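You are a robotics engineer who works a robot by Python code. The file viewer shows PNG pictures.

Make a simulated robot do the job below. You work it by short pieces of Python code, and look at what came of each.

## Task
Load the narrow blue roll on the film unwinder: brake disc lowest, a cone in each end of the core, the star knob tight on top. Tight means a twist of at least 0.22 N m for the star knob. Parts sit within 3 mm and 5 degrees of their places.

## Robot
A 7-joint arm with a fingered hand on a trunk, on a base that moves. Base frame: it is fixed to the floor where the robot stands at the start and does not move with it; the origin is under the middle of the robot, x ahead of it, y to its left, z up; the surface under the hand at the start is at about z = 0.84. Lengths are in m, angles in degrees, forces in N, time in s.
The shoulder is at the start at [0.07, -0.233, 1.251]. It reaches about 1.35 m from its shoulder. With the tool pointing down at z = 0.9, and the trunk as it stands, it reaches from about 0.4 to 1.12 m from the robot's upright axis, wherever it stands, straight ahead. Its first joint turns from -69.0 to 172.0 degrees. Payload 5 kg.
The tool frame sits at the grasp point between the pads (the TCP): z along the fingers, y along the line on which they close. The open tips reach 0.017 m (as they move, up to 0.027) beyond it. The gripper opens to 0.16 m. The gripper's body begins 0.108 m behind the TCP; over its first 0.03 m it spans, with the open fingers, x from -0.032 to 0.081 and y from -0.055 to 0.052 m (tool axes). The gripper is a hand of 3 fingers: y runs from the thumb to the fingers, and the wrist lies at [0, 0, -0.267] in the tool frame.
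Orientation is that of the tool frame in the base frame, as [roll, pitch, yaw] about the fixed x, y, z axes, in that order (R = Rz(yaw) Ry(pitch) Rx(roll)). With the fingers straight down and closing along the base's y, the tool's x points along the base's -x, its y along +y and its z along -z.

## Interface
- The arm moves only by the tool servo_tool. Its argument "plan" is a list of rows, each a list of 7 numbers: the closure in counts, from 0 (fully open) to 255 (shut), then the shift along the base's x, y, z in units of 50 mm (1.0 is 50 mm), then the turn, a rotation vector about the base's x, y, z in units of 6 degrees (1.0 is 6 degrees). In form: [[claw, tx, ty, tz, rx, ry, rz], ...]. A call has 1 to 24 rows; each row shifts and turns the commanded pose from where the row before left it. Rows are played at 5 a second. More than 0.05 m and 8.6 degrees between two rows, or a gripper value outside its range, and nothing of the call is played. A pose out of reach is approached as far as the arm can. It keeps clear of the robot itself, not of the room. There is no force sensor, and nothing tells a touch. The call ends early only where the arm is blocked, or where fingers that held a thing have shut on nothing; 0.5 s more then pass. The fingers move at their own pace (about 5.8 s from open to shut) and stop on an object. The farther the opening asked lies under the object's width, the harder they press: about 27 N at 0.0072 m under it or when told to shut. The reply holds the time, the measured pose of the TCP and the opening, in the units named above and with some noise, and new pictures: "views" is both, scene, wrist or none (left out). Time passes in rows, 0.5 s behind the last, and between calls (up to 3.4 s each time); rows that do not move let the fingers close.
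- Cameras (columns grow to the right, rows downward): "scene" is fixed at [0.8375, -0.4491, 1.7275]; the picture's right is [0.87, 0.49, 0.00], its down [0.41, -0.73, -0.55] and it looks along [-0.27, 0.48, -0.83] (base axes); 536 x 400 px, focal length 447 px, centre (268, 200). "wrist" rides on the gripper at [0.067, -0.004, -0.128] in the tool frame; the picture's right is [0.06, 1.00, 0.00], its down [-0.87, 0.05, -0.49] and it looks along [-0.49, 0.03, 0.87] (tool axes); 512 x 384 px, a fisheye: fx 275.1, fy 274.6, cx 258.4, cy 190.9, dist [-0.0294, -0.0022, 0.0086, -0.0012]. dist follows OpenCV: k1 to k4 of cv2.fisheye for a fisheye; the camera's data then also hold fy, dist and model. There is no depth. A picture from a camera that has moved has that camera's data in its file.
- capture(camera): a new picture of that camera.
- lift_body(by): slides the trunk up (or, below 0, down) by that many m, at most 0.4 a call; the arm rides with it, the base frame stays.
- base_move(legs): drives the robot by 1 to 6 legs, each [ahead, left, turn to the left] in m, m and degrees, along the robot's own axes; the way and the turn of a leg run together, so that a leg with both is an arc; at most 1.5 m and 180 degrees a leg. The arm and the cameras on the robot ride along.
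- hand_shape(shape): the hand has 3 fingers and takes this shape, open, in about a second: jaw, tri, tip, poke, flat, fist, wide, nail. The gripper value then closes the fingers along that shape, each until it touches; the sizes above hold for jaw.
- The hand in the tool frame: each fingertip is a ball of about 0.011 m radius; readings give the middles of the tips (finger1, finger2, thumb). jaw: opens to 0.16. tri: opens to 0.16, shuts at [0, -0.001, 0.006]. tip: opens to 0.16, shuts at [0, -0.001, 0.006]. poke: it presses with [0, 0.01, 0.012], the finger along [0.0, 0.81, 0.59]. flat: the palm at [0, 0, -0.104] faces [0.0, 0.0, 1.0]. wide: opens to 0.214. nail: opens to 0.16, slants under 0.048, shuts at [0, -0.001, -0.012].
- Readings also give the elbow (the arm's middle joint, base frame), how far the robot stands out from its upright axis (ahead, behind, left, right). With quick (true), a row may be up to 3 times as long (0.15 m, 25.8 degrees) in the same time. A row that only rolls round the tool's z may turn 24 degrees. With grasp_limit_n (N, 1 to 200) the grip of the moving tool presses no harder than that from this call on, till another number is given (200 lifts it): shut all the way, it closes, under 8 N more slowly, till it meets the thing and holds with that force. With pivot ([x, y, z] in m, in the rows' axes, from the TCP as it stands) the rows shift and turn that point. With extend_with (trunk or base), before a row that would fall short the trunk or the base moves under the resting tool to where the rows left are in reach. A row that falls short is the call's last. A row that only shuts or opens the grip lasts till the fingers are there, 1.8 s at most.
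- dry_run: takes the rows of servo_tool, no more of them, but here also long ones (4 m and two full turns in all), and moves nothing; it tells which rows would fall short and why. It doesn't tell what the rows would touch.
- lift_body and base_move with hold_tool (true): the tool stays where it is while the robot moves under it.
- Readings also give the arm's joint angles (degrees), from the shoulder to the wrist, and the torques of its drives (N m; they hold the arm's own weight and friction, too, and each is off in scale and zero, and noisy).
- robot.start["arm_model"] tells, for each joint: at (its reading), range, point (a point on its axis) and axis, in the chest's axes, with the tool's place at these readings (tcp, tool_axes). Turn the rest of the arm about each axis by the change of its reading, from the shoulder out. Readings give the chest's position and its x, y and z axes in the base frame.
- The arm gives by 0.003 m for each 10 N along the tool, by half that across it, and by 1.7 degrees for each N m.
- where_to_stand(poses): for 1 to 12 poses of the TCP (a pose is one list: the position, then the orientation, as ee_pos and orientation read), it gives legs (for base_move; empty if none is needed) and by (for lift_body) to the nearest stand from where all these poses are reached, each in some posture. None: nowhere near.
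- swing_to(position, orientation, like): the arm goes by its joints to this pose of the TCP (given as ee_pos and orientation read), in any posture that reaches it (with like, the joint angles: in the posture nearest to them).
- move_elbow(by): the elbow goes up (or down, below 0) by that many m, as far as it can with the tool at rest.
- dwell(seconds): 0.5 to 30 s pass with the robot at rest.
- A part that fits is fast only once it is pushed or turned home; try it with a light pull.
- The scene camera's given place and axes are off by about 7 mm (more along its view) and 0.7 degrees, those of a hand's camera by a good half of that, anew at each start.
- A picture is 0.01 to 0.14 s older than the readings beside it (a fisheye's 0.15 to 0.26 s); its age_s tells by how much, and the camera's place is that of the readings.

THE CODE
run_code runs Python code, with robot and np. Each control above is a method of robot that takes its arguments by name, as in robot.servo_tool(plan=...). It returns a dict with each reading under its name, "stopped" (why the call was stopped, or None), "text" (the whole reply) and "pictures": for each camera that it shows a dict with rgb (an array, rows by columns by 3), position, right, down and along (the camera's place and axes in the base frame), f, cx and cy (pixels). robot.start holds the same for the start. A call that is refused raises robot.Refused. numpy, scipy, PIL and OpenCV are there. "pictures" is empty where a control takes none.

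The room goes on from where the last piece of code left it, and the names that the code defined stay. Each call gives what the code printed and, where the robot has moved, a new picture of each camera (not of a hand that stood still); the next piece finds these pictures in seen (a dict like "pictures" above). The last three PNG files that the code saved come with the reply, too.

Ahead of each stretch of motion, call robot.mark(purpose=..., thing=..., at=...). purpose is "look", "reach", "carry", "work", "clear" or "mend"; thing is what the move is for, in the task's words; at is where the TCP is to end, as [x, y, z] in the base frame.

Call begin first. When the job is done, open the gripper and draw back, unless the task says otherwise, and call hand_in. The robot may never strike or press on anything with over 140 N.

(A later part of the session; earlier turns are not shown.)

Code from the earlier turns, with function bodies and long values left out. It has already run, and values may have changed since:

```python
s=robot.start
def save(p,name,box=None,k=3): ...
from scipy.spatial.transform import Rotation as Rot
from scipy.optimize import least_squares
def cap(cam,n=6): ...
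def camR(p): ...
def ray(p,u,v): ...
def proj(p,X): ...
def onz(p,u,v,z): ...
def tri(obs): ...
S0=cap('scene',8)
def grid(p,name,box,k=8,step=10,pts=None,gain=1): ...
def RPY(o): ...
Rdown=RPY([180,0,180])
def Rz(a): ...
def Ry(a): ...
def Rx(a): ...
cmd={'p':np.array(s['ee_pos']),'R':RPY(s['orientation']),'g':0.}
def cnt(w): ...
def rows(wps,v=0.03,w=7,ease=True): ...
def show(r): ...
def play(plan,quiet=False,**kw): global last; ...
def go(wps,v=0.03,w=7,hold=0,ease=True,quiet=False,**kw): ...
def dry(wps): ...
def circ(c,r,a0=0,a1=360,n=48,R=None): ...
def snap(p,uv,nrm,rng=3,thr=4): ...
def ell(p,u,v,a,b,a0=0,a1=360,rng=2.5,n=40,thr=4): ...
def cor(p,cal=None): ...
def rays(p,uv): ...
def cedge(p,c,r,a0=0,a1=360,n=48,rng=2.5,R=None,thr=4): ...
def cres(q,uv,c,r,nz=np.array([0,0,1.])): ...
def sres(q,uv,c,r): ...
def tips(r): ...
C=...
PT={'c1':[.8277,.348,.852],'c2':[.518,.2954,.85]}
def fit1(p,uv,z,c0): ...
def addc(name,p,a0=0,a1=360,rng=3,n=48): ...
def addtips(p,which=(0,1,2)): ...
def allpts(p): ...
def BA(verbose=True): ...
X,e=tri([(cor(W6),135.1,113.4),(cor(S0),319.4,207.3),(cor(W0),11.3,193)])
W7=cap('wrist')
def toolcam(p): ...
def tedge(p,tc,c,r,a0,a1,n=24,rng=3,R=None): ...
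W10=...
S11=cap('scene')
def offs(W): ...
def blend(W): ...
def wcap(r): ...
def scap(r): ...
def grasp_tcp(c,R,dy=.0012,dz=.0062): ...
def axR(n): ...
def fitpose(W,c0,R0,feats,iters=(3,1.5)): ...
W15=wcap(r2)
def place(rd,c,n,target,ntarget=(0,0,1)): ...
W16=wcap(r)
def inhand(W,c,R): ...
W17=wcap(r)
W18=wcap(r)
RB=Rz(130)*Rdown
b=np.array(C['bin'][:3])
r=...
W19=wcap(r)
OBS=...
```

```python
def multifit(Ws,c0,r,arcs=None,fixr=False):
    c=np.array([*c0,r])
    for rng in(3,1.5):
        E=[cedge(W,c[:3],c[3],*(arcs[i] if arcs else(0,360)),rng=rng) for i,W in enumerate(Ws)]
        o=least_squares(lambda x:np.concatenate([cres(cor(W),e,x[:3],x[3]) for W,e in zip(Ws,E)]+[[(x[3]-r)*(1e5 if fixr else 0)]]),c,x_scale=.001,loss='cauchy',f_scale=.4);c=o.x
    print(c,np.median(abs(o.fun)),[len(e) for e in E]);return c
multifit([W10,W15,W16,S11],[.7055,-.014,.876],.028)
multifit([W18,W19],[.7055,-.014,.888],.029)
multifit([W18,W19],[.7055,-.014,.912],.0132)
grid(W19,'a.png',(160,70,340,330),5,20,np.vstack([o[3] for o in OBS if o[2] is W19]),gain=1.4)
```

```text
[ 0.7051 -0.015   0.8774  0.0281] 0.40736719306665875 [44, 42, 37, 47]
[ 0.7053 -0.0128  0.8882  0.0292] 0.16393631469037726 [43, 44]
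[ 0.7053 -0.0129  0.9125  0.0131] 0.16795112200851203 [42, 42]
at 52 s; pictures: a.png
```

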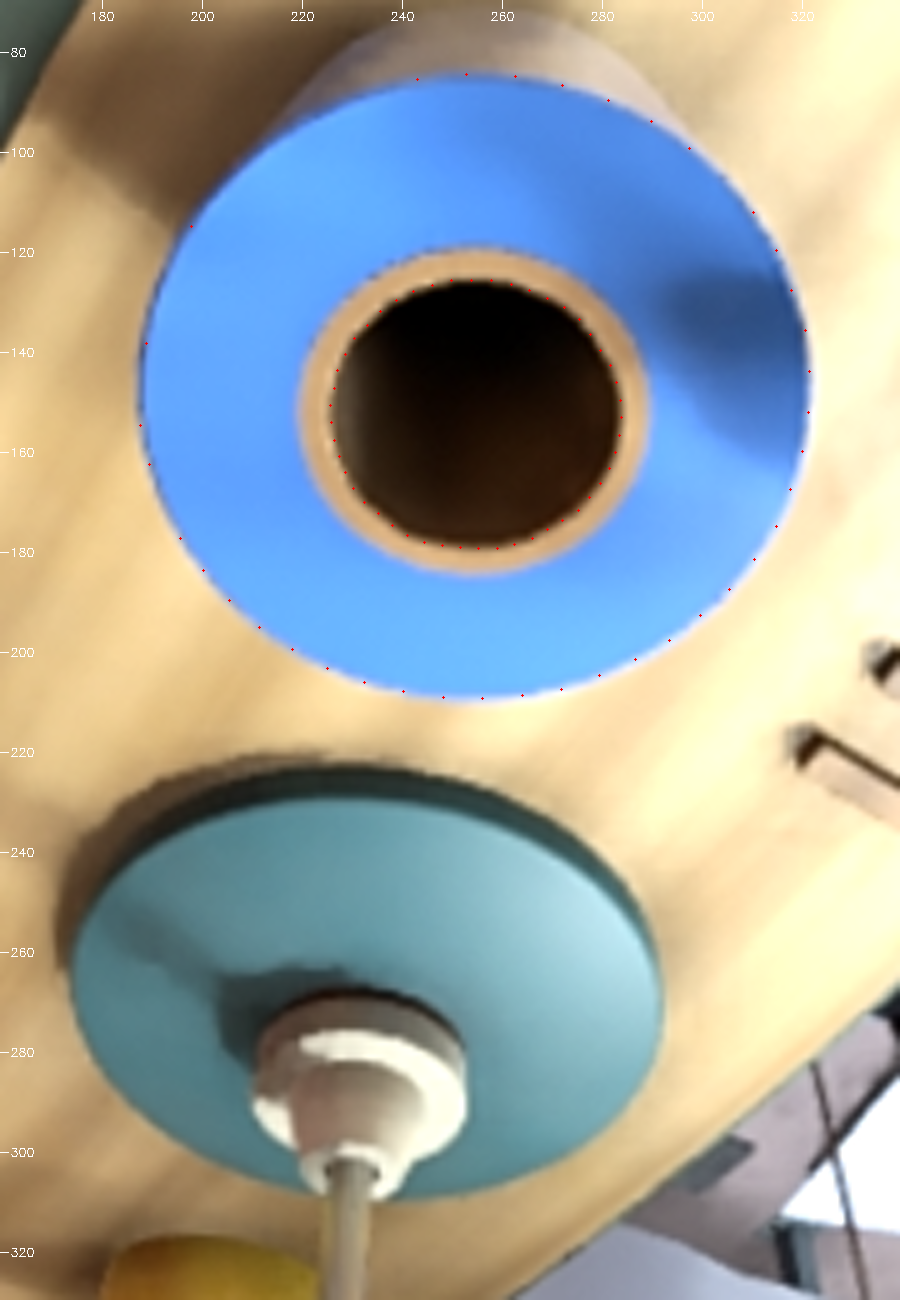

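```python
t=grasp_tcp([.8357,-.1967,.934],RB,dy=.001)
r=go([(t+[.002,0,-.001],RB,cnt(.098))],v=0.014,grasp_limit_n=24)
r=play([[cnt(.06),0,0,0,0,0,0]])
robot.mark(purpose='carry',thing='blue roll',at=[0.706,-0.014,0.979])
zroll0=r['ee_pos'][2]
r=go([(cmd['p']+[0,0,.045],None,None)],v=0.012)
```

```text
t 54.3 pos [0.835, -0.1968, 0.9403] ori [180.0, 0.1, -49.9] w 0.0976 stop None
  err mm [-3.466  -0.7428  1.1   ] deg [0.08 0.06 0.1 ]
  q [116.3, 28.2, -127.1, 94.1, -64.7, 21.1, -67.0] tau [53.79, -6.54, 13.36, -9.29, -0.01, -0.23, -0.15]
  tips [[0.0146, 0.0593, 0.0059], [-0.0151, 0.0586, 0.0056], [-0.0003, -0.0613, 0.005]] elbow [0.5347, -0.4748, 1.4536] chest [0.0056, -0.0042, 1.2496]
t 55.6 pos [0.8362, -0.1972, 0.939] ori [179.9, 0.1, -49.9] w 0.0799 stop None
  err mm [-2.266  -1.1428 -0.2   ] deg [0.01 0.14 0.1 ]
  q [116.3, 28.1, -127.1, 93.9, -64.8, 21.2, -67.1] tau [53.86, -7.98, 14.12, -10.44, 0.03, -0.29, -0.2]
  tips [[0.0152, 0.0512, 0.0058], [-0.0145, 0.0502, 0.0072], [-0.0001, -0.0524, 0.0054]] elbow [0.5377, -0.4719, 1.4523] chest [0.0056, -0.0042, 1.2495]
t 57.3 pos [0.8359, -0.1963, 0.9847] ori [180.0, 0.1, -50.0] w 0.0799 stop None
  err mm [-2.566  -0.2428  0.5   ] deg [ 0.08  0.06 -0.  ]
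  q [119.5, 28.1, -126.7, 94.0, -66.6, 24.0, -67.6] tau [54.78, -8.11, 15.26, -11.32, -0.01, -0.16, -0.08]
  tips [[0.0152, 0.0512, 0.0058], [-0.0145, 0.0502, 0.0072], [-0.0001, -0.0524, 0.0054]] elbow [0.5248, -0.4704, 1.4806] chest [0.007, -0.0047, 1.2504]
at 57 s; pictures: scene, wrist
```

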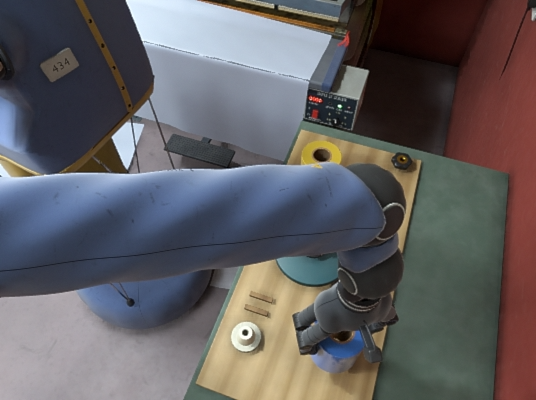

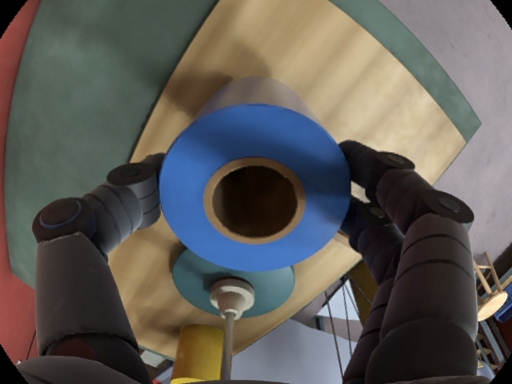

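```python
W20=wcap(r);S20=scap(r)
FR=[(.0189,0,0,360),(.0228,0,100,260),(.0447,-.003,-50,50),(.045,-.003,130,230)]
fitpose(W19,[.836,-.1967,.961],Rz(310),FR)
c,R,E=fitpose(W20,np.array(r['ee_pos'])+RB.apply([0,.001,-.021]),Rz(310),FR,(4,2,1.5));hR=inhand(W20,c,R);print(hR)
grid(W20,'a.png',(130,70,390,300),5,20,E,gain=1.2)
q=cor(S20);grid(S20,'b.png',(280,280,400,390),8,10,np.vstack([proj(q,circ(c+R.apply([0,0,h]),.045,R=R)) for h in(-.003,-.109)]))
```

```text
fit c [ 0.8357 -0.1965  0.9601] axis [-0.0085 -0.0205  0.9998] res 0.11 118
fit c [ 0.835  -0.1975  1.0063] axis [ 0.0128 -0.0202  0.9997] res 0.3 118
(array([ 0.0003,  0.0014, -0.0216]), array([ 0.0219,  0.0031, -0.9998]))
at 57 s; pictures: a.png, b.png
```

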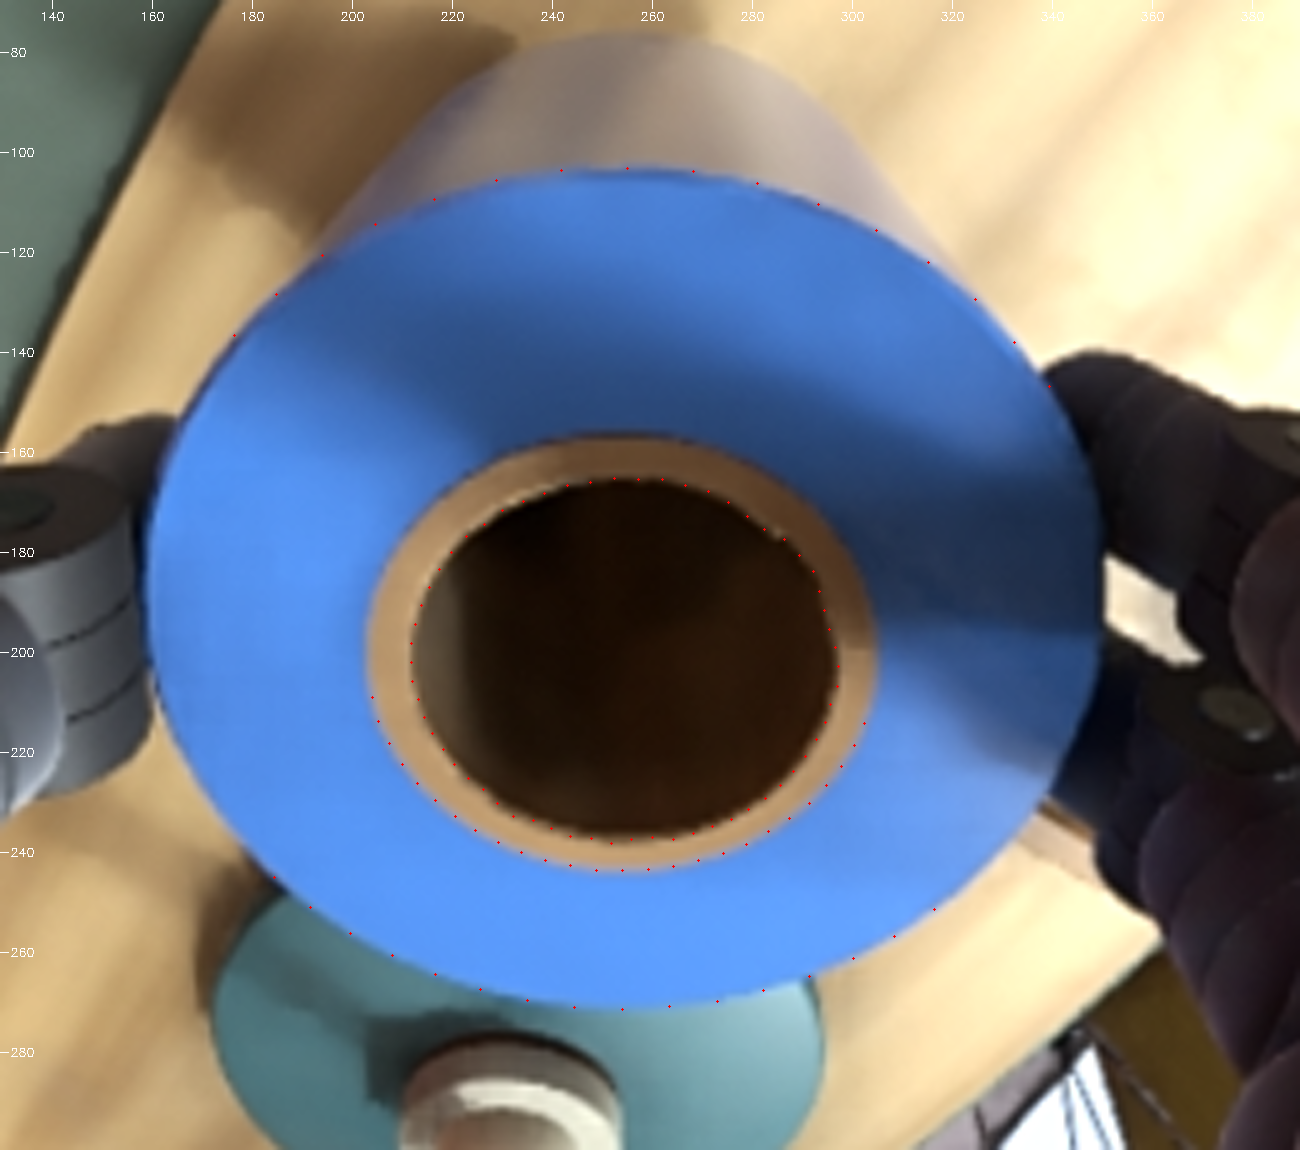

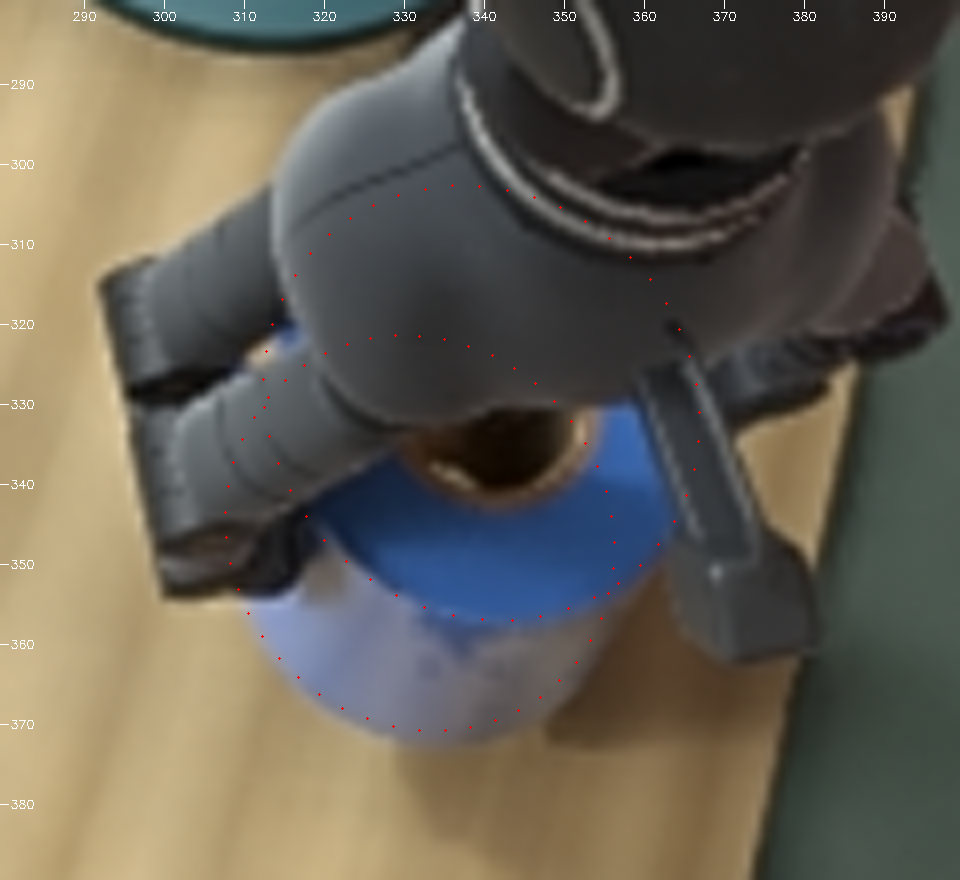

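```python
RB2=Rz(155)*Rdown
SP=np.array([.7057,-.0137,0])
t=SP-RB2.apply([.0003,.0014,0])+[.0018,.0003,0]
r=go([([.825,-.18,1.07],Rz(134)*Rdown,None),([.785,-.125,1.135],Rz(143)*Rdown,None),([.725,-.04,1.145],Rz(153)*Rdown,None),(t+[0,0,1.132],RB2,None)],v=0.024,hold=1)
W21=wcap(r);c,R,E=fitpose(W21,np.array(r['ee_pos'])+RB2.apply(hR[0]),Rz(335),FR+[(.045,-.108,-35,35)],(3,2,1.5));print(inhand(W21,c,R),'bottom',c+R.apply([0,0,-.111]))
if not r['stopped'] and np.linalg.norm((c+R.apply([0,0,-.111])-SP)[:2])<.005:
    r=go([(t+[0,0,1.005],RB2,None)],v=0.018)
```

```text
t 61.0 pos [0.7041, -0.0116, 1.1327] ori [179.9, -0.1, -25.2] w 0.0799 stop None
  err mm [-3.7198  0.4044  0.7   ] deg [-0.13 -0.05 -0.2 ]
  q [130.1, 19.2, -115.4, 106.0, -69.4, 32.8, -70.7] tau [48.93, -1.25, 13.25, -12.73, -0.33, 0.0, 0.17]
  tips [[0.0152, 0.0512, 0.0058], [-0.0145, 0.0502, 0.0072], [-0.0001, -0.0524, 0.0054]] elbow [0.4957, -0.3863, 1.587] chest [0.0067, -0.0035, 1.25]
fit c [ 0.7045 -0.013   1.1545] axis [-0.0006  0.0014  1.    ] res 0.28 125
(array([ 0.001 ,  0.0011, -0.0218]), array([ 0.0006,  0.0007, -1.    ])) bottom [ 0.7046 -0.0131  1.0435]
t 63.6 pos [0.706, -0.0103, 1.0046] ori [179.8, -0.1, -24.7] w 0.0799 stop None
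  err mm [-1.8198  1.7044 -0.4   ] deg [-0.22 -0.01  0.3 ]
  q [121.7, 18.7, -118.7, 108.8, -64.0, 22.5, -67.7] tau [50.89, -1.69, 15.72, -9.78, -0.05, -0.19, -0.14]
  tips [[0.0152, 0.0512, 0.0058], [-0.0145, 0.0502, 0.0072], [-0.0001, -0.0524, 0.0054]] elbow [0.5396, -0.3786, 1.5203] chest [0.007, -0.0034, 1.25]
at 64 s; pictures: scene, wrist
```

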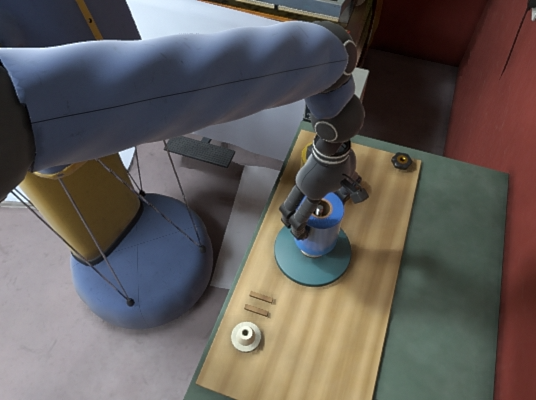

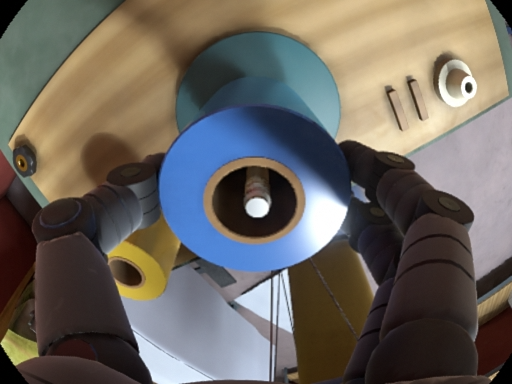

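```python
W22=wcap(r);c,R,E=fitpose(W22,np.array(r['ee_pos'])+RB2.apply(hR[0]),Rz(335),FR+[(.045,-.108,-35,35)],(3,2,1.5));print(inhand(W22,c,R),'bottom',c+R.apply([0,0,-.111]))
uv=cedge(W22,C['sp'][:3],.0051);print('sp',fit1(W22,uv,C['sp'][2],C['sp']))
grid(W22,'a.png',(130,50,390,300),5,20,np.vstack([E,uv]),gain=1.2)
```

```text
fit c [ 0.7059 -0.0115  1.0272] axis [-0.0002  0.001   1.    ] res 0.29 124
(array([ 0.0004,  0.0012, -0.0226]), array([ 0.0011,  0.0027, -1.    ])) bottom [ 0.7059 -0.0116  0.9162]
sp [ 0.7059 -0.0129  0.0051]
at 64 s; pictures: a.png
```

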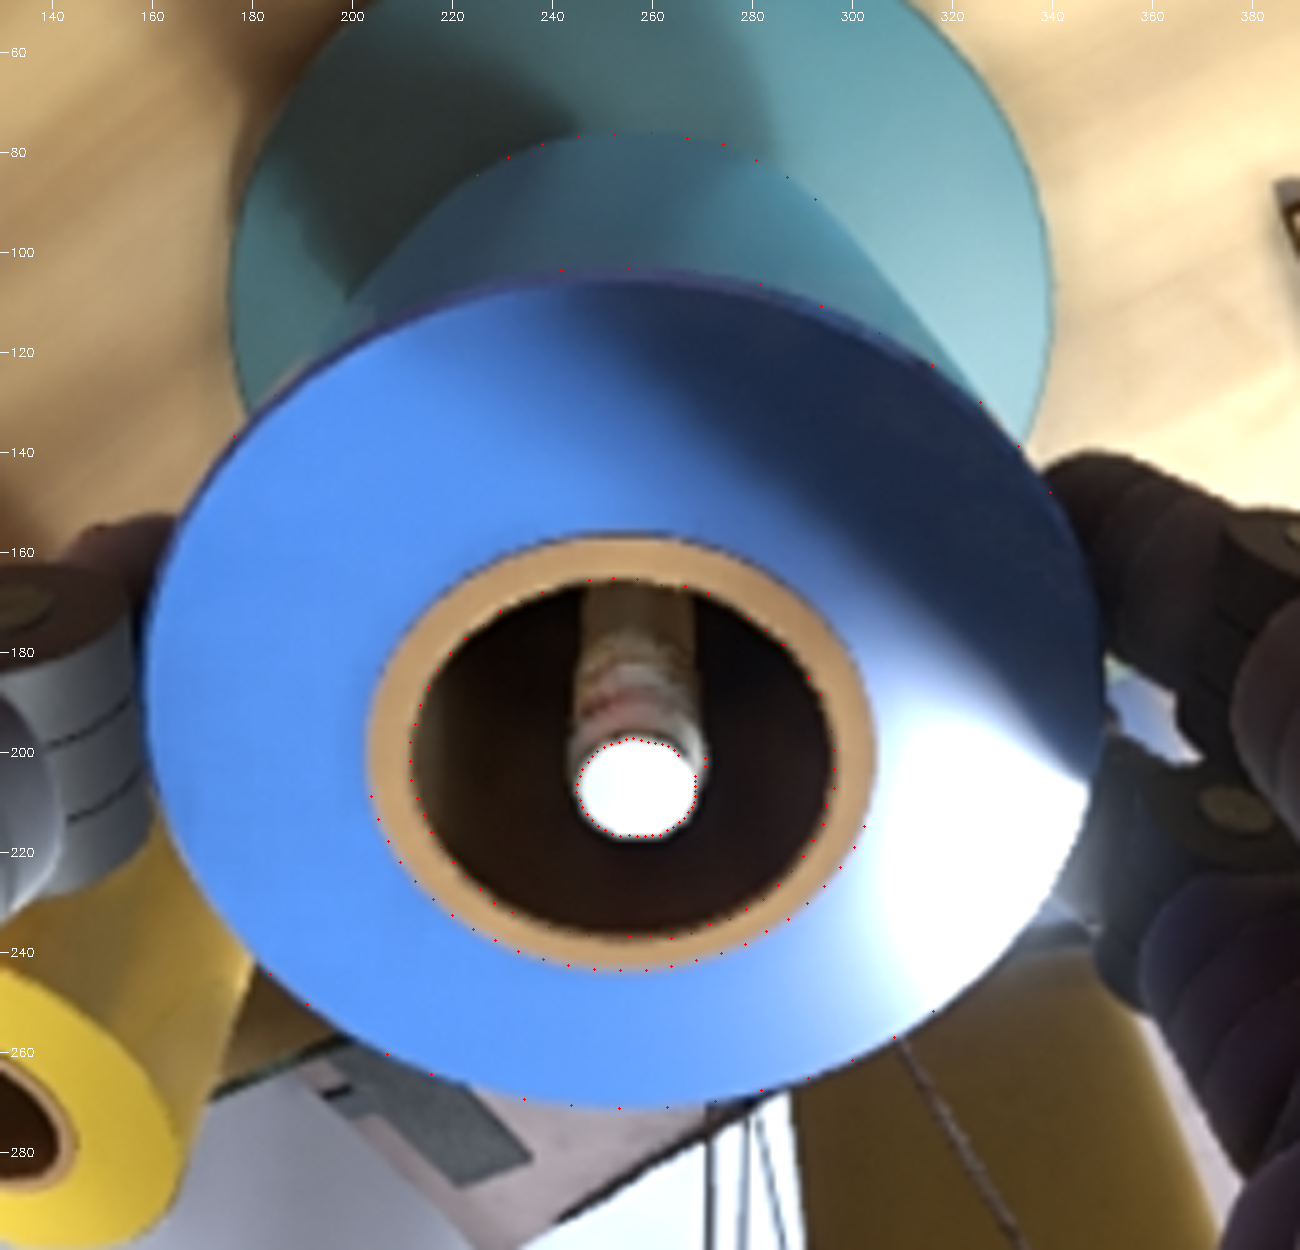

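```python
p0=cmd['p']+[-.0001,-.0015,0]
r=go([([p0[0],p0[1],0.998],None,None),([p0[0],p0[1],0.9755],None,None)],v=0.006,hold=1)
W23=wcap(r);c,R,E=fitpose(W23,np.array(r['ee_pos'])+RB2.apply(hR[0]),Rz(335),FR+[(.045,-.108,-35,35)],(3,2,1.5));print(inhand(W23,c,R),'bottom',c+R.apply([0,0,-.111]))
uv=cedge(W23,C['sp'][:3],.0051);print('sp',fit1(W23,uv,C['sp'][2],C['sp']))
grid(W22,'a.png',(375,40,490,145),10,10)
```

```text
t 65.3 pos [0.7056, -0.0138, 0.9794] ori [179.8, -0.1, -24.7] w 0.0798 stop None
  err mm [-2.1198 -0.2956  3.9   ] deg [-0.22 -0.01  0.3 ]
  q [119.8, 18.7, -119.3, 109.0, -63.4, 20.3, -67.5] tau [47.97, -3.32, 12.1, -8.18, -0.06, -0.36, -0.09]
  tips [[0.0152, 0.0512, 0.0058], [-0.0145, 0.0502, 0.0072], [-0.0001, -0.0524, 0.0054]] elbow [0.5496, -0.3812, 1.5033] chest [0.0064, -0.0035, 1.2502]
fit c [ 0.7057 -0.0145  1.0017] axis [0.0022 0.0005 1.    ] res 0.33 117
(array([ 0.0004,  0.0007, -0.0223]), array([ 0.0035,  0.0021, -1.    ])) bottom [ 0.7054 -0.0146  0.8907]
sp [ 0.7055 -0.0129  0.005 ]
at 65 s; pictures: scene, wrist, a.png
```

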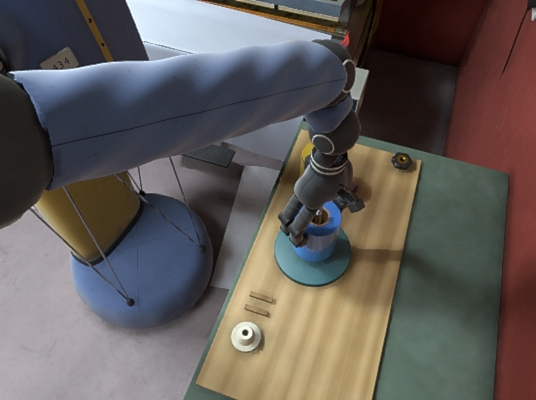

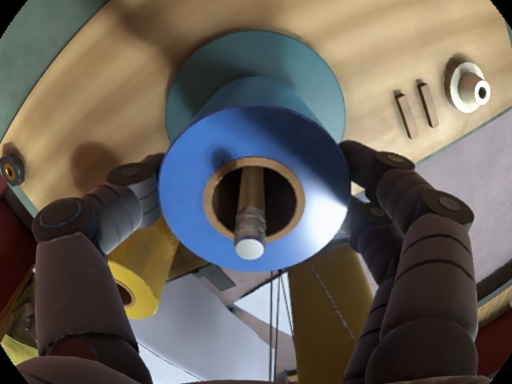

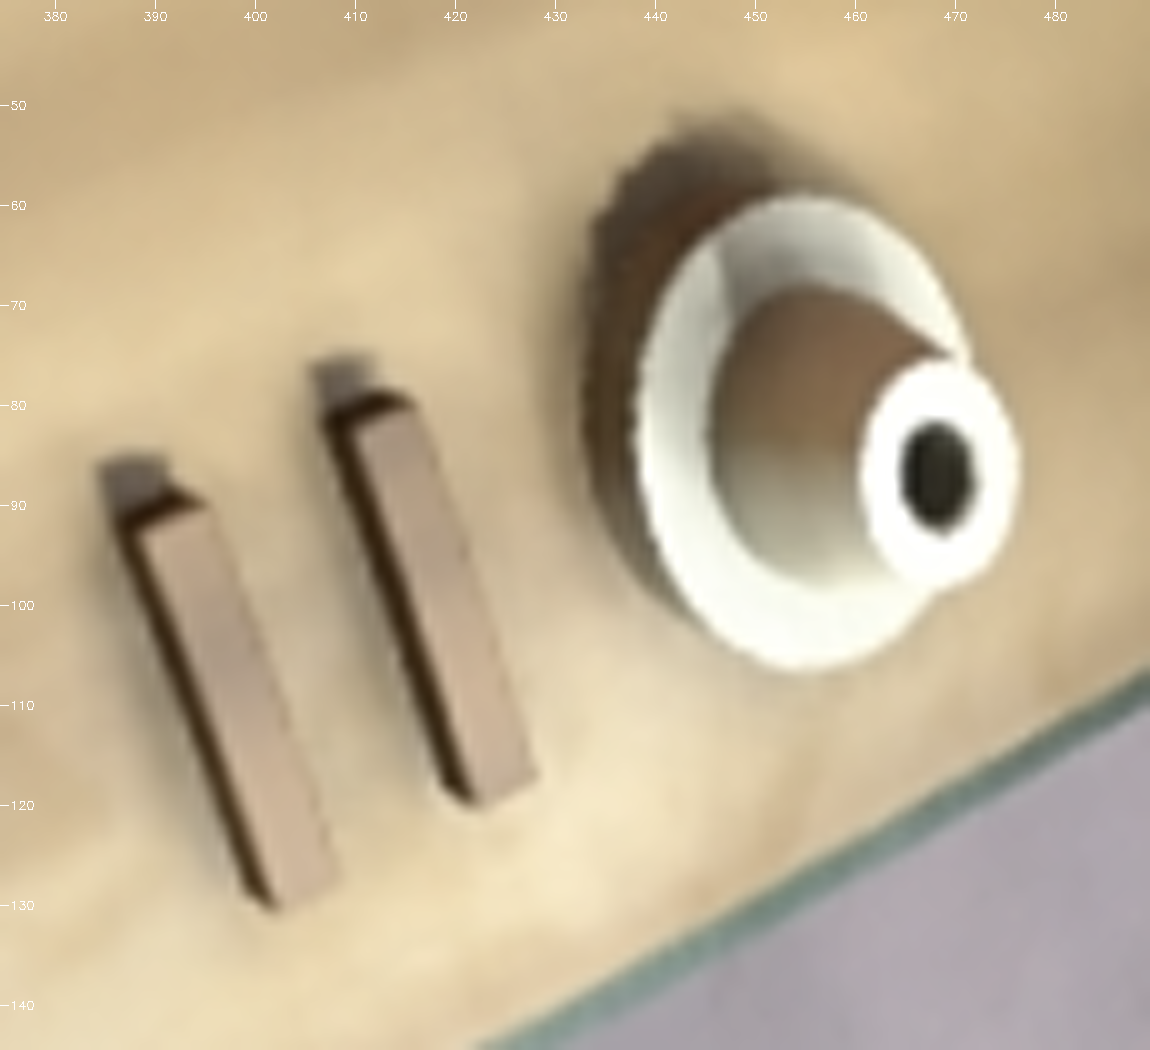

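```python
r=go([(cmd['p']+[0,.0013,.0008],None,None)],ease=False,hold=1)
robot.mark(purpose='clear',thing='blue roll',at=[0.706,-0.014,1.06])
r=play([[cnt(.102),0,0,0,0,0,0]])
```

```text
t 65.8 pos [0.7058, -0.0128, 0.9789] ori [179.8, -0.1, -24.7] w 0.0798 stop None
  err mm [-1.9198 -0.5956  2.6   ] deg [-0.22 -0.01  0.3 ]
  q [119.8, 18.6, -119.3, 108.9, -63.4, 20.4, -67.5] tau [49.45, -2.69, 13.07, -8.37, 0.15, -0.34, -0.04]
  tips [[0.0152, 0.0512, 0.0058], [-0.0145, 0.0502, 0.0072], [-0.0001, -0.0524, 0.0054]] elbow [0.5492, -0.378, 1.5039] chest [0.0066, -0.0036, 1.25]
t 67.0 pos [0.7064, -0.0122, 0.9775] ori [179.8, -0.1, -24.7] w 0.0985 stop None
  err mm [-1.3198  0.0044  1.2   ] deg [-0.22 -0.01  0.3 ]
  q [119.7, 18.7, -119.3, 109.0, -63.3, 20.1, -67.5] tau [49.04, -1.39, 13.96, -8.64, 0.04, -0.17, -0.28]
  tips [[0.015, 0.0611, 0.0065], [-0.0151, 0.0614, 0.0067], [0.0, -0.063, 0.0054]] elbow [0.5511, -0.3831, 1.5015] chest [0.0067, -0.0034, 1.25]
at 67 s; pictures: scene, wrist
```

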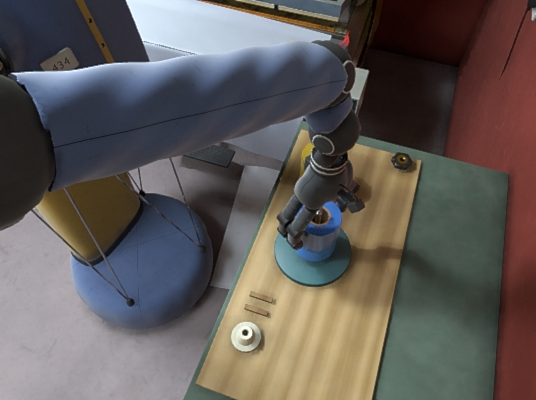

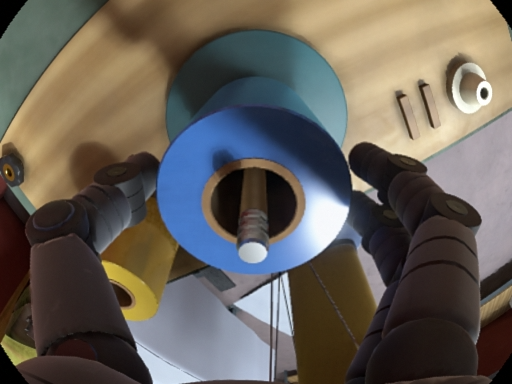

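```python
W24=wcap(r);c,R,E=fitpose(W24,c,Rz(335),FR+[(.045,-.108,-35,35)],(3,2,1.5));print('bottom',c+R.apply([0,0,-.111]))
addc('sp',W24);addc('sp',W22);addc('plate',W22,-100,50);addc('yelin',W22)
for n,u in[('r1',(402.2,130.8)),('r2',(388.3,93.2)),('r3',(428.4,117.2)),('r4',(416,79.8))]: OBS.append(('p',n,W22,np.array([u]),1))
OBS.append(('m','cBtop',W22,np.array([[468.4,87.1]]),1))
BA(False);C['cBtop'][3]=.013
print(tri([(cor(W22),395.3,90),(cor(W7),128.5,66.3)]),tri([(cor(W22),409.6,82.5),(cor(W7),114,71.3)]),tri([(cor(W22),422.3,120.3),(cor(W7),108.4,34.3)]))
RC=np.mean([PT[k] for k in('r1','r2','r3','r4')],0);d=PT['r2']-PT['r1']+PT['r4']-PT['r3'];print(RC,np.degrees(np.arctan2(d[1],d[0])))
Y=Rz(10);F=Rz(180)*Rdown
path=[([.70,-.05,1.07],Rz(165)*Rdown),([.677,-.25,.96],Y*F),([.677,-.25,.868],Y*F),([.677,-.24,.93],Y*Ry(-20)*F),([.672,-.18,.93],Y*Ry(-86)*F),([.672,-.177,.884],Y*Ry(-86)*F)]
dry(path)
path+=[([.66,-.179,.96],Y*Ry(-65)*F),([.68,-.175,.98],Y*F),([.72,-.168,.93],Y*Ry(50)*F),([.67,-.177,.88],Y*Ry(50)*F)]
dry(path)
path+=[([.69,-.16,1.0],Y*Ry(30)*F),([.67,-.05,1.08],Y*F),([.705,-.014,1.07],Y*F),([.705,-.014,1.02],Y*F)]
dry(path);
```

```text
fit c [ 0.7061 -0.0129  1.002 ] axis [0.0039 0.0012 1.    ] res 0.29 117
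bottom [ 0.7057 -0.013   0.891 ]
sp 48 [ 0.7051 -0.0125  0.0051] 0.16
sp 48 [ 0.7059 -0.0128  0.0051] 0.17
plate 36 [ 0.704 -0.013  0.085] 0.54
yelin 39 [0.6358 0.1552 0.0186] 0.36
w [2.8358 0.0086 2.7559] [-0.1721  0.1887 -0.307 ] sd [0.1559 0.2178 0.3685] [0.0436 0.0352 0.042 ]
s [  5.0671   3.3152 -16.4245] [ 0.151  -0.1937  0.0341] tipr [0.0102 0.0118] cost 258.7463889114201
disc [0.7037 0.2788 0.8547 0.0283] sd [0.2794 0.1619 0.7931 0.1967]
cAtop [0.8055 0.2412 0.8854 0.0132] sd [0.137  0.1382 0.3601 0.1126]
cAfl [0.8054 0.2413 0.8614 0.0291] sd [0.1378 0.1373 0.3834 0.1283]
ring [0.791  0.3128 0.8715 0.0131] sd [0.1401 0.1607 0.3657 0.1275]
yel [0.6354 0.156  0.9591 0.0449] sd [0.1735 0.2629 0.4678 0.208 ]
yelin [0.6352 0.1563 0.9611 0.0189] sd [0.1497 0.2019 0.4001 0.1286]
plate [ 0.7055 -0.0134  0.8635  0.0841] sd [0.1897 0.177  0.5651 0.1903]
sp [ 0.7058 -0.0134  1.0309  0.0051] sd [0.168  0.1383 0.4074 0.067 ]
cBtop [ 0.6768 -0.2505  0.8842  0.0633] sd [0.3851 0.5562 0.7195 0.    ]
bin [ 0.8355 -0.1976  0.9613  0.0187] sd [0.3884 0.4563 1.4266 0.2345]
blue [ 0.8351 -0.1969  0.9572  0.0447] sd [0.2126 0.199  0.4901 0.1903]
c1 [0.8326 0.3535 0.8492] sd [0.5635 0.4747 0.8226]
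c2 [0.5198 0.298  0.8481] sd [0.7448 0.7111 2.2289]
r1 [ 0.6366 -0.1632  0.8569] sd [0.5261 0.6745 1.2312]
r2 [ 0.6851 -0.1539  0.8594] sd [0.4536 0.6493 1.2335]
r3 [ 0.6439 -0.2015  0.8578] sd [0.5366 0.7482 1.1799]
r4 [ 0.6916 -0.1927  0.8581] sd [0.4653 0.7289 1.1982]
(array([ 0.686 , -0.1632,  0.8584]), array([0.0001, 0.0001])) (array([ 0.6904, -0.183 ,  0.8598]), array([0.0004, 0.0004])) (array([ 0.6417, -0.193 ,  0.8568]), array([0., 0.]))
[ 0.6643 -0.1778  0.858 ] 10.660336092057213
would fall short: row 5, 6 (row 5: joint 4, 7 at its end (1 is at the shoulder); short by 0.023 m and 25.0 degrees; another posture of the arm reaches the last pose; with extend_with the robot looks for a place from which the rows are in reach)
fingertips at the last pose, as now bent (base frame): [[0.687, -0.236, 0.899], [0.686, -0.236, 0.869], [0.664, -0.114, 0.884]]
would fall short: row 5, 6, 7, 8, 9, 10 (row 5: joint 4, 7 at its end (1 is at the shoulder); short by 0.023 m and 25.0 degrees; the last pose is in reach with the trunk moved by 0.05 m; with extend_with the robot looks for a place from which the rows are in reach)
fingertips at the last pose, as now bent (base frame): [[0.684, -0.236, 0.865], [0.664, -0.24, 0.887], [0.653, -0.116, 0.877]]
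would fall short: row 5, 6, 7, 8, 9, 10 (row 5: joint 4, 7 at its end (1 is at the shoulder); short by 0.023 m and 25.0 degrees; another posture of the arm reaches the last pose; with extend_with the robot looks for a place from which the rows are in reach)
fingertips at the last pose, as now bent (base frame): [[0.728, -0.072, 1.015], [0.699, -0.077, 1.014], [0.692, 0.048, 1.015]]
at 67 s; pictures: scene, wrist
```

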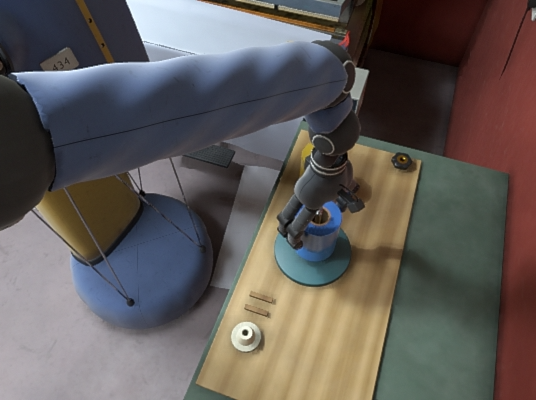

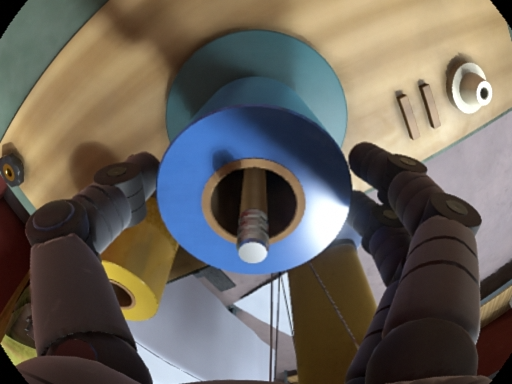

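```python
AM=s['arm_model'];q0=np.array(AM['at']);AP=np.array(AM['point']);AX=np.array(AM['axis']);AX/=np.linalg.norm(AX,axis=1)[:,None];RG=np.array(AM['range'])
def FK(q):
    R=np.eye(3);t=np.zeros(3);P=[]
    for i in range(7):
        P.append(R@AP[i]+t);Ri=Rot.from_rotvec(AX[i]*np.radians(q[i]-q0[i])).as_matrix();t=t+R@(AP[i]-Ri@AP[i]);R=R@Ri
    return R@np.array(AM['tcp'])+t,R@np.array(AM['tool_axes']).T,np.array(P)
print(FK(r['joint angles'])[0]+r['chest position'],r['ee_pos'])
def IK(p,R,qi,q3,chest=(0.005,0,1.25)):
    def f(q):
        a,b,_=FK(q);return np.r_[(a+chest-p)*100,Rot.from_matrix(b@R.as_matrix().T).as_rotvec()*30,(q[2]-q3)*.1]
    o=least_squares(f,qi);return o.x,o.cost
for nm,p,R in [('pick',[.677,-.25,.868],Y*F),('lay',[.672,-.177,.886],Y*Ry(-88)*F),('regrip',[.67,-.177,.88],Y*Ry(50)*F)]:
    qi=np.array([110,40,-120,110,-50,10,-130.])
    for q3 in(-147,-130,-110,-90,-70,-50,-30):
        qq,cst=IK(np.array(p),R,qi,q3);qi=qq;print(nm,qq.round(0),round(cst,3),(FK(qq)[2][3]+[0,0,1.25]).round(2))
```

```text
[ 0.7039 -0.0135  0.9848] [0.7064, -0.0122, 0.9775]
pick [ 125.   32. -147.  117.  -46.   12. -115.] 0.0 [ 0.48 -0.51  1.51]
pick [ 116.   41. -130.  116.  -62.    8. -119.] 0.0 [ 0.48 -0.58  1.42]
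pick [ 102.   46. -110.  115.  -76.    3. -122.] 0.0 [ 0.47 -0.61  1.33]
pick [  88.   48.  -90.  114.  -89.   -2. -124.] 0.0 [ 0.47 -0.62  1.24]
pick [  73.   46.  -70.  113. -102.   -7. -125.] 0.0 [ 0.47 -0.61  1.15]
pick [  60.   40.  -50.  111. -116.  -14. -124.] 0.0 [ 0.47 -0.57  1.05]
pick [  50.   30.  -30.  109. -135.  -21. -120.] 0.0 [ 0.47 -0.49  0.96]
lay [  95.   27. -147.  133.  -63. -120.  -72.] 0.0 [ 0.57 -0.47  1.26]
lay [  84.   37. -130.  133.  -82. -122.  -70.] 0.0 [ 0.52 -0.55  1.18]
lay [  69.   44. -110.  132.  -99. -124.  -69.] 0.0 [ 0.46 -0.59  1.09]
lay [  54.   46.  -90.  132. -113. -127.  -70.] 0.0 [ 0.4  -0.61  1.  ]
lay [  38.   44.  -70.  131. -126. -129.  -71.] 0.0 [ 0.34 -0.6   0.92]
lay [  24.   38.  -50.  131. -141. -131.  -73.] 0.0 [ 0.28 -0.55  0.84]
lay [  12.   26.  -30.  130. -158. -134.  -76.] 0.0 [ 0.2  -0.46  0.75]
regrip [ 106.    6. -147.   76.  -90.   66. -156.] 0.0 [ 0.61 -0.27  1.38]
regrip [  99.   12. -130.   72. -105.   52. -159.] 0.0 [ 0.62 -0.33  1.32]
regrip [  90.   18. -110.   69. -117.   37. -156.] 0.0 [ 0.61 -0.37  1.25]
regrip [  81.   19.  -90.   66. -126.   22. -150.] 0.0 [ 0.6  -0.38  1.17]
regrip [  72.   18.  -70.   63. -135.    9. -142.] 0.0 [ 0.59 -0.37  1.1 ]
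regrip [  64.   13.  -50.   60. -147.   -3. -131.] 0.0 [ 0.57 -0.34  1.03]
regrip [  59.    6.  -30.   57. -160.  -14. -116.] 0.0 [ 0.56 -0.28  0.99]
at 67 s; pictures: none, as the robot has not moved
```

```python
def best(p,R,ch):
    b=(-999,None)
    for q7i in(-130,):
        qi=np.array([110,20,-147,100,-50,0,q7i],float)
        for q3 in(-140,-125,-110,-90,-70,-50):
            qq,cst=IK(np.array(p),R,qi,q3,np.array(ch));qi=qq
            if cst>1e-3: continue
            m=min((qq-RG[:,0]).min(),(RG[:,1]-qq).min(),80-abs(qq[5]))
            if m>b[0]: b=(round(m),qq.round(0),(FK(qq)[2][3]+ch).round(2))
    return b
for dx,dy,dz in[(0,0,-.15),(0,0,-.25),(0,0,-.35),(0,0,.1),(0,0,.2),(-.15,0,0),(-.15,0,-.15),(0,-.2,0),(0,-.3,0),(0,-.4,0),(0,-.3,.1),(0,-.4,.1),(0,-.45,.15),(-.05,-.3,.1)]:
    ch=np.array([.005+dx,dy,1.25+dz]);print((dx,dy,dz),'lay',best([.672,-.177,.886],Y*Ry(-88)*F,ch),'\n      regrip',best([.67,-.177,.88],Y*Ry(50)*F,ch))
```

```text
(0, 0, -0.15) lay (-26, array([  72.,   49.,  -90.,  146., -102., -106.,  -81.]), array([ 0.45, -0.63,  0.98])) 
      regrip (-31, array([ 113.,    8., -140.,   75., -115.,   64., -175.]), array([ 0.6 , -0.29,  1.29]))
(0, 0, -0.25) lay (-10, array([ 88.,  51., -90., 151., -90., -90., -91.]), array([ 0.45, -0.65,  0.99])) 
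      regrip (-51, array([ 107.,   17., -110.,   70., -135.,   44., -169.]), array([ 0.6 , -0.36,  1.15]))
(0, 0, -0.35) lay (-8, array([ 116.,   61., -110.,  152.,  -35.,  -75., -135.]), array([ 0.35, -0.71,  1.02])) 
      regrip (-45, array([ 125.,   24., -140.,   86.,   53.,  125.,   -5.]), array([ 0.51, -0.44,  1.18]))
(0, 0, 0.1) lay (-46, array([  80.,   29., -140.,  122.,  -75., -126.,  -64.]), array([ 0.56, -0.49,  1.24])) 
      regrip (-9, array([  96.,    8., -140.,   69.,  -93.,   57., -156.]), array([ 0.63, -0.29,  1.38]))
(0, 0, 0.2) lay (-49, array([  71.,   26., -140.,  110.,  -79., -129.,  -56.]), array([ 0.55, -0.46,  1.26])) 
      regrip (-8, array([  86.,    6., -140.,   59.,  -92.,   53., -158.]), array([ 0.63, -0.26,  1.39]))
(-0.15, 0, 0) lay (-32, array([  93.,   25., -140.,  115.,  -97., -112.,  -39.]), array([ 0.44, -0.44,  1.26])) 
      regrip (-54, array([  90.,   12., -140.,   46.,   66.,  134.,   -8.]), array([ 0.47, -0.33,  1.23]))
(-0.15, 0, -0.15) lay (-22, array([ 108.,   25., -140.,  126., -105., -102.,  -32.]), array([ 0.42, -0.45,  1.24])) 
      regrip (-52, array([ 103.,   15., -140.,   55.,   57.,  132.,  -12.]), array([ 0.46, -0.35,  1.2 ]))
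(0, -0.2, 0) lay (-34, array([  94.,   10., -140.,  129.,  -28., -114., -106.]), array([ 0.63, -0.5 ,  1.26])) 
      regrip (-22, array([ 100.,   -9., -140.,   60., -106.,   71., -163.]), array([ 0.62, -0.32,  1.32]))
(0, -0.3, 0) lay (-32, array([  95.,   -1., -140.,  123.,   -7., -112., -123.]), array([ 0.63, -0.5 ,  1.27])) 
      regrip (-45, array([  83.,  -29.,  -70.,  -14., -129.,  -12., -162.]), array([ 0.54, -0.23,  1.2 ]))
(0, -0.4, 0) lay (-31, array([  85.,   -1., -125.,  115.,  -22., -111., -126.]), array([ 0.63, -0.59,  1.18])) 
      regrip (-999, None)
(0, -0.3, 0.1) lay (-33, array([  84.,   -1., -140.,  114.,  -24., -113., -108.]), array([ 0.63, -0.5 ,  1.27])) 
      regrip (-999, None)
(0, -0.4, 0.1) lay (-30, array([  85.,  -10., -140.,  107.,   -7., -110., -124.]), array([ 0.61, -0.52,  1.27])) 
      regrip (-999, None)
(0, -0.45, 0.15) lay (-27, array([  79.,  -14., -140.,   98.,   -9., -107., -123.]), array([ 0.59, -0.53,  1.27])) 
      regrip (-999, None)
(-0.05, -0.3, 0.1) lay (-27, array([  86.,   -1., -140.,  110.,  -28., -107., -104.]), array([ 0.58, -0.5 ,  1.29])) 
      regrip (-999, None)
at 67 s; pictures: none, as the robot has not moved
```

```python
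import time
def dryq(wps,off=(0,0,0),head=0):
    p0,R0=cmd['p'],cmd['R'];plan=[];H=Rz(-head)
    for w in wps:
        p,R=w[:2];o=w[2] if len(w)>2 else off
        p=H.apply(np.array(p)-o);R=H*R;plan.append([cmd['g'],*map(float,(p-p0)/.05),*map(float,(R*R0.inv()).as_rotvec(degrees=True)/6)]);p0,R0=p,R
    return str(robot.dry_run(plan=plan)['would fall short'])[:170]
def mk(F,lay=86,re=50):
    return [([.69,-.15,1.05],Y*Rz(-20 if F is not Rdown else 60)*F),([.677,-.25,.96],Y*F),([.677,-.25,.868],Y*F),([.677,-.24,.93],Y*Ry(-20)*F),([.675,-.21,.93],Y*Ry(-50)*F),([.672,-.18,.92],Y*Ry(-lay)*F),([.672,-.177,.886],Y*Ry(-lay)*F),
    ([.66,-.179,.96],Y*Ry(-65)*F),([.67,-.175,.97],Y*Ry(-30)*F),([.68,-.175,.97],Y*F),([.72,-.168,.93],Y*Ry(re)*F),([.67,-.177,.88],Y*Ry(re)*F),([.69,-.16,1.0],Y*Ry(25)*F),([.67,-.05,1.08],Y*F),([.705,-.014,1.02],Y*F)]
t0=time.time()
for off in[(0,0,0),(0,0,.1),(0,0,.25),(0,0,-.15),(0,0,-.3),(-.15,0,0),(-.3,0,0),(-.3,0,-.15),(-.15,0,.2),(0,.15,0),(0,.3,0),(0,.3,.15),(-.1,.2,.1),(0,-.2,0)]:
    print(off,'F',dryq(mk(F),off));print('      D',dryq(mk(Rdown),off))
print(time.time()-t0)
```

```text
(0, 0, 0) F row 6, 7, 8, 9, 11, 12 (row 6: joint 4, 7 at its end (1 is at the shoulder); short by 0.022 m and 25.0 degrees; another posture of the arm reaches the last pose; with ext
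      D row 8, 9, 10, 11, 12 (row 8: joint 4 at its end (1 is at the shoulder); short by 0.024 m and 7.0 degrees; another posture of the arm reaches the last pose; with extend_wi
(0, 0, 0.1) F row 6, 7, 8, 9, 11, 12 (row 6: joint 7 at its end (1 is at the shoulder); short by 0.028 m and 32.0 degrees; another posture of the arm reaches the last pose; with extend
      D row 9, 11, 12 (row 9: the arm can't take that pose from this posture; short by 0.011 m and 27.0 degrees; another posture of the arm reaches the last pose; with extend_wit
(0, 0, 0.25) F row 6, 7, 8, 9, 11, 12 (row 6: joint 3, 7 at its end (1 is at the shoulder); short by 0.031 m and 37.0 degrees; another posture of the arm reaches the last pose; with ext
      D row 11, 12 (row 11: joint 3, 5 at its end (1 is at the shoulder); short by 0.006 m and 5.0 degrees; another posture of the arm reaches the last pose; with extend_with the
(0, 0, -0.15) F row 6, 7, 8, 9, 11, 12, 13 (row 6: joint 4 at its end (1 is at the shoulder); short by 0.034 m and 39.0 degrees; another posture of the arm reaches the last pose; with ex
      D row 6, 7, 8, 9, 11, 12, 13 (row 6: joint 4 at its end (1 is at the shoulder); short by 0.035 m and 39.0 degrees; another posture of the arm reaches the last pose; with ex
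(0, 0, -0.3) F row 6, 7, 8, 9, 11, 12, 13 (row 6: joint 4 at its end (1 is at the shoulder); short by 0.028 m and 32.0 degrees; another posture of the arm reaches the last pose; with ex
      D row 6, 7, 8, 9, 11, 12, 13 (row 6: joint 4 at its end (1 is at the shoulder); short by 0.028 m and 32.0 degrees; another posture of the arm reaches the last pose; with ex
(-0.15, 0, 0) F row 6, 7, 8, 11, 12, 13 (row 6: joint 3, 7 at its end (1 is at the shoulder); short by 0.013 m and 16.0 degrees; another posture of the arm reaches the last pose; with ex
      D row 11, 12, 13 (row 11: joint 3, 5 at its end (1 is at the shoulder); short by 0.026 m and 23.0 degrees; another posture of the arm reaches the last pose; with extend_wit
(-0.3, 0, 0) F row 6, 7, 11, 12, 13, 14 (row 6: joint 3, 7 at its end (1 is at the shoulder); short by 0.004 m and 5.0 degrees; another posture of the arm reaches the last pose; with ex
      D row 11, 12, 13, 14 (row 11: joint 3, 5 at its end (1 is at the shoulder); short by 0.043 m and 37.0 degrees; another posture of the arm reaches the last pose; with extend
(-0.3, 0, -0.15) F row 11, 12, 13, 14 (row 11: joint 3, 5 at its end (1 is at the shoulder); short by 0.048 m and 42.0 degrees; another posture of the arm reaches the last pose; with extend
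      D row 11, 12, 13, 14 (row 11: joint 3, 5 at its end (1 is at the shoulder); short by 0.048 m and 42.0 degrees; another posture of the arm reaches the last pose; with extend
(-0.15, 0, 0.2) F row 6, 7, 8, 11, 12, 13 (row 6: joint 3, 7 at its end (1 is at the shoulder); short by 0.019 m and 23.0 degrees; another posture of the arm reaches the last pose; with ex
      D row 11, 12, 13 (row 11: joint 3, 5 at its end (1 is at the shoulder); short by 0.022 m and 20.0 degrees; another posture of the arm reaches the last pose; with extend_wit
(0, 0.15, 0) F row 6, 7, 8, 11, 12 (row 6: joint 7 at its end (1 is at the shoulder); short by 0.025 m and 29.0 degrees; another posture of the arm reaches the last pose; with extend_wi
      D row 11, 12 (row 11: joint 3, 5 at its end (1 is at the shoulder); short by 0.015 m and 13.0 degrees; another posture of the arm reaches the last pose; with extend_with th
(0, 0.3, 0) F row 6, 7, 8, 11, 12, 13 (row 6: joint 7 at its end (1 is at the shoulder); short by 0.031 m and 35.0 degrees; another posture of the arm reaches the last pose; with exten
      D row 11, 12, 13 (row 11: joint 3, 5 at its end (1 is at the shoulder); short by 0.023 m and 22.0 degrees; another posture of the arm reaches the last pose; with extend_wit
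(0, 0.3, 0.15) F row 5, 6, 7, 8, 9, 11, 12, 13 (row 5: joint 7 at its end (1 is at the shoulder); short by 0.011 m and 10.0 degrees; another posture of the arm reaches the last pose; with
      D row 11, 12, 13 (row 11: joint 3, 5 at its end (1 is at the shoulder); short by 0.014 m and 12.0 degrees; another posture of the arm reaches the last pose; with extend_wit
(-0.1, 0.2, 0.1) F row 6, 7, 8, 11, 12, 13 (row 6: joint 3, 7 at its end (1 is at the shoulder); short by 0.025 m and 30.0 degrees; another posture of the arm reaches the last pose; with ex
      D row 11, 12, 13 (row 11: joint 3, 5 at its end (1 is at the shoulder); short by 0.021 m and 18.0 degrees; another posture of the arm reaches the last pose; with extend_wit
(0, -0.2, 0) F row 6, 7, 8, 11, 12 (row 6: joint 3, 5 at its end (1 is at the shoulder); short by 0.02 m and 22.0 degrees; another posture of the arm reaches the last pose; with extend_
      D row 6, 7, 8, 11, 12 (row 6: joint 3, 5 at its end (1 is at the shoulder); short by 0.019 m and 22.0 degrees; another posture of the arm reaches the last pose; with extend
10.225335836410522
at 67 s; pictures: scene, wrist
```

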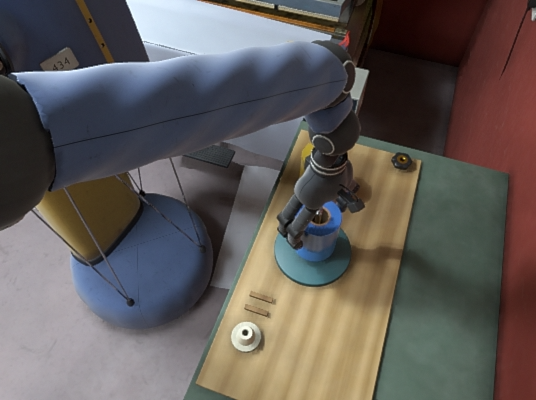

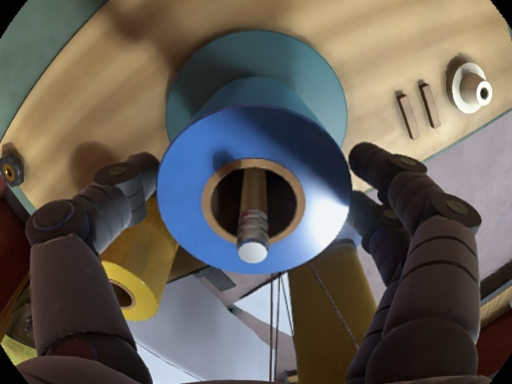

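```python
for dz in(.18,.22,.26,.28):
    for re in(42,45):
        print(dz,re,dryq(mk(Rdown,92,re),(0,0,dz)))
for off in[(.05,0,.26),(.1,0,.26)]: print(off,dryq(mk(Rdown,92,52),off))
e=np.array([np.cos(np.radians(10.2)),np.sin(np.radians(10.2)),0]);l=np.array([-e[1],e[0],0])
def line(dd,z): return np.array([[RC[0],RC[1],z]+e*dd+l*t for t in np.linspace(-.15,.15,31)])
grid(W22,'a.png',(340,30,512,200),7,10,np.vstack([proj(cor(W22),line(-.058,.85)),proj(cor(W22),line(-.073,.84))]))
grid(W7,'b.png',(0,0,160,120),7,10,np.vstack([proj(cor(W7),line(-.058,.85)),proj(cor(W7),line(-.073,.84))]))
```

```text
Traceback (most recent call last):
  File "code48", line 4, in <module>
    print(dz,re,dryq(mk(Rdown,92,re),(0,0,dz)))
                ~~~~^^^^^^^^^^^^^^^^^^^^^^^^^^
  File "code47", line 8, in dryq
    return str(robot.dry_run(plan=plan)['would fall short'])[:170]
               ~~~~~~~~~~~~~~~~~~~~~~~~^^^^^^^^^^^^^^^^^^^^
KeyError: 'would fall short'
at 67 s; pictures: scene, wrist
```

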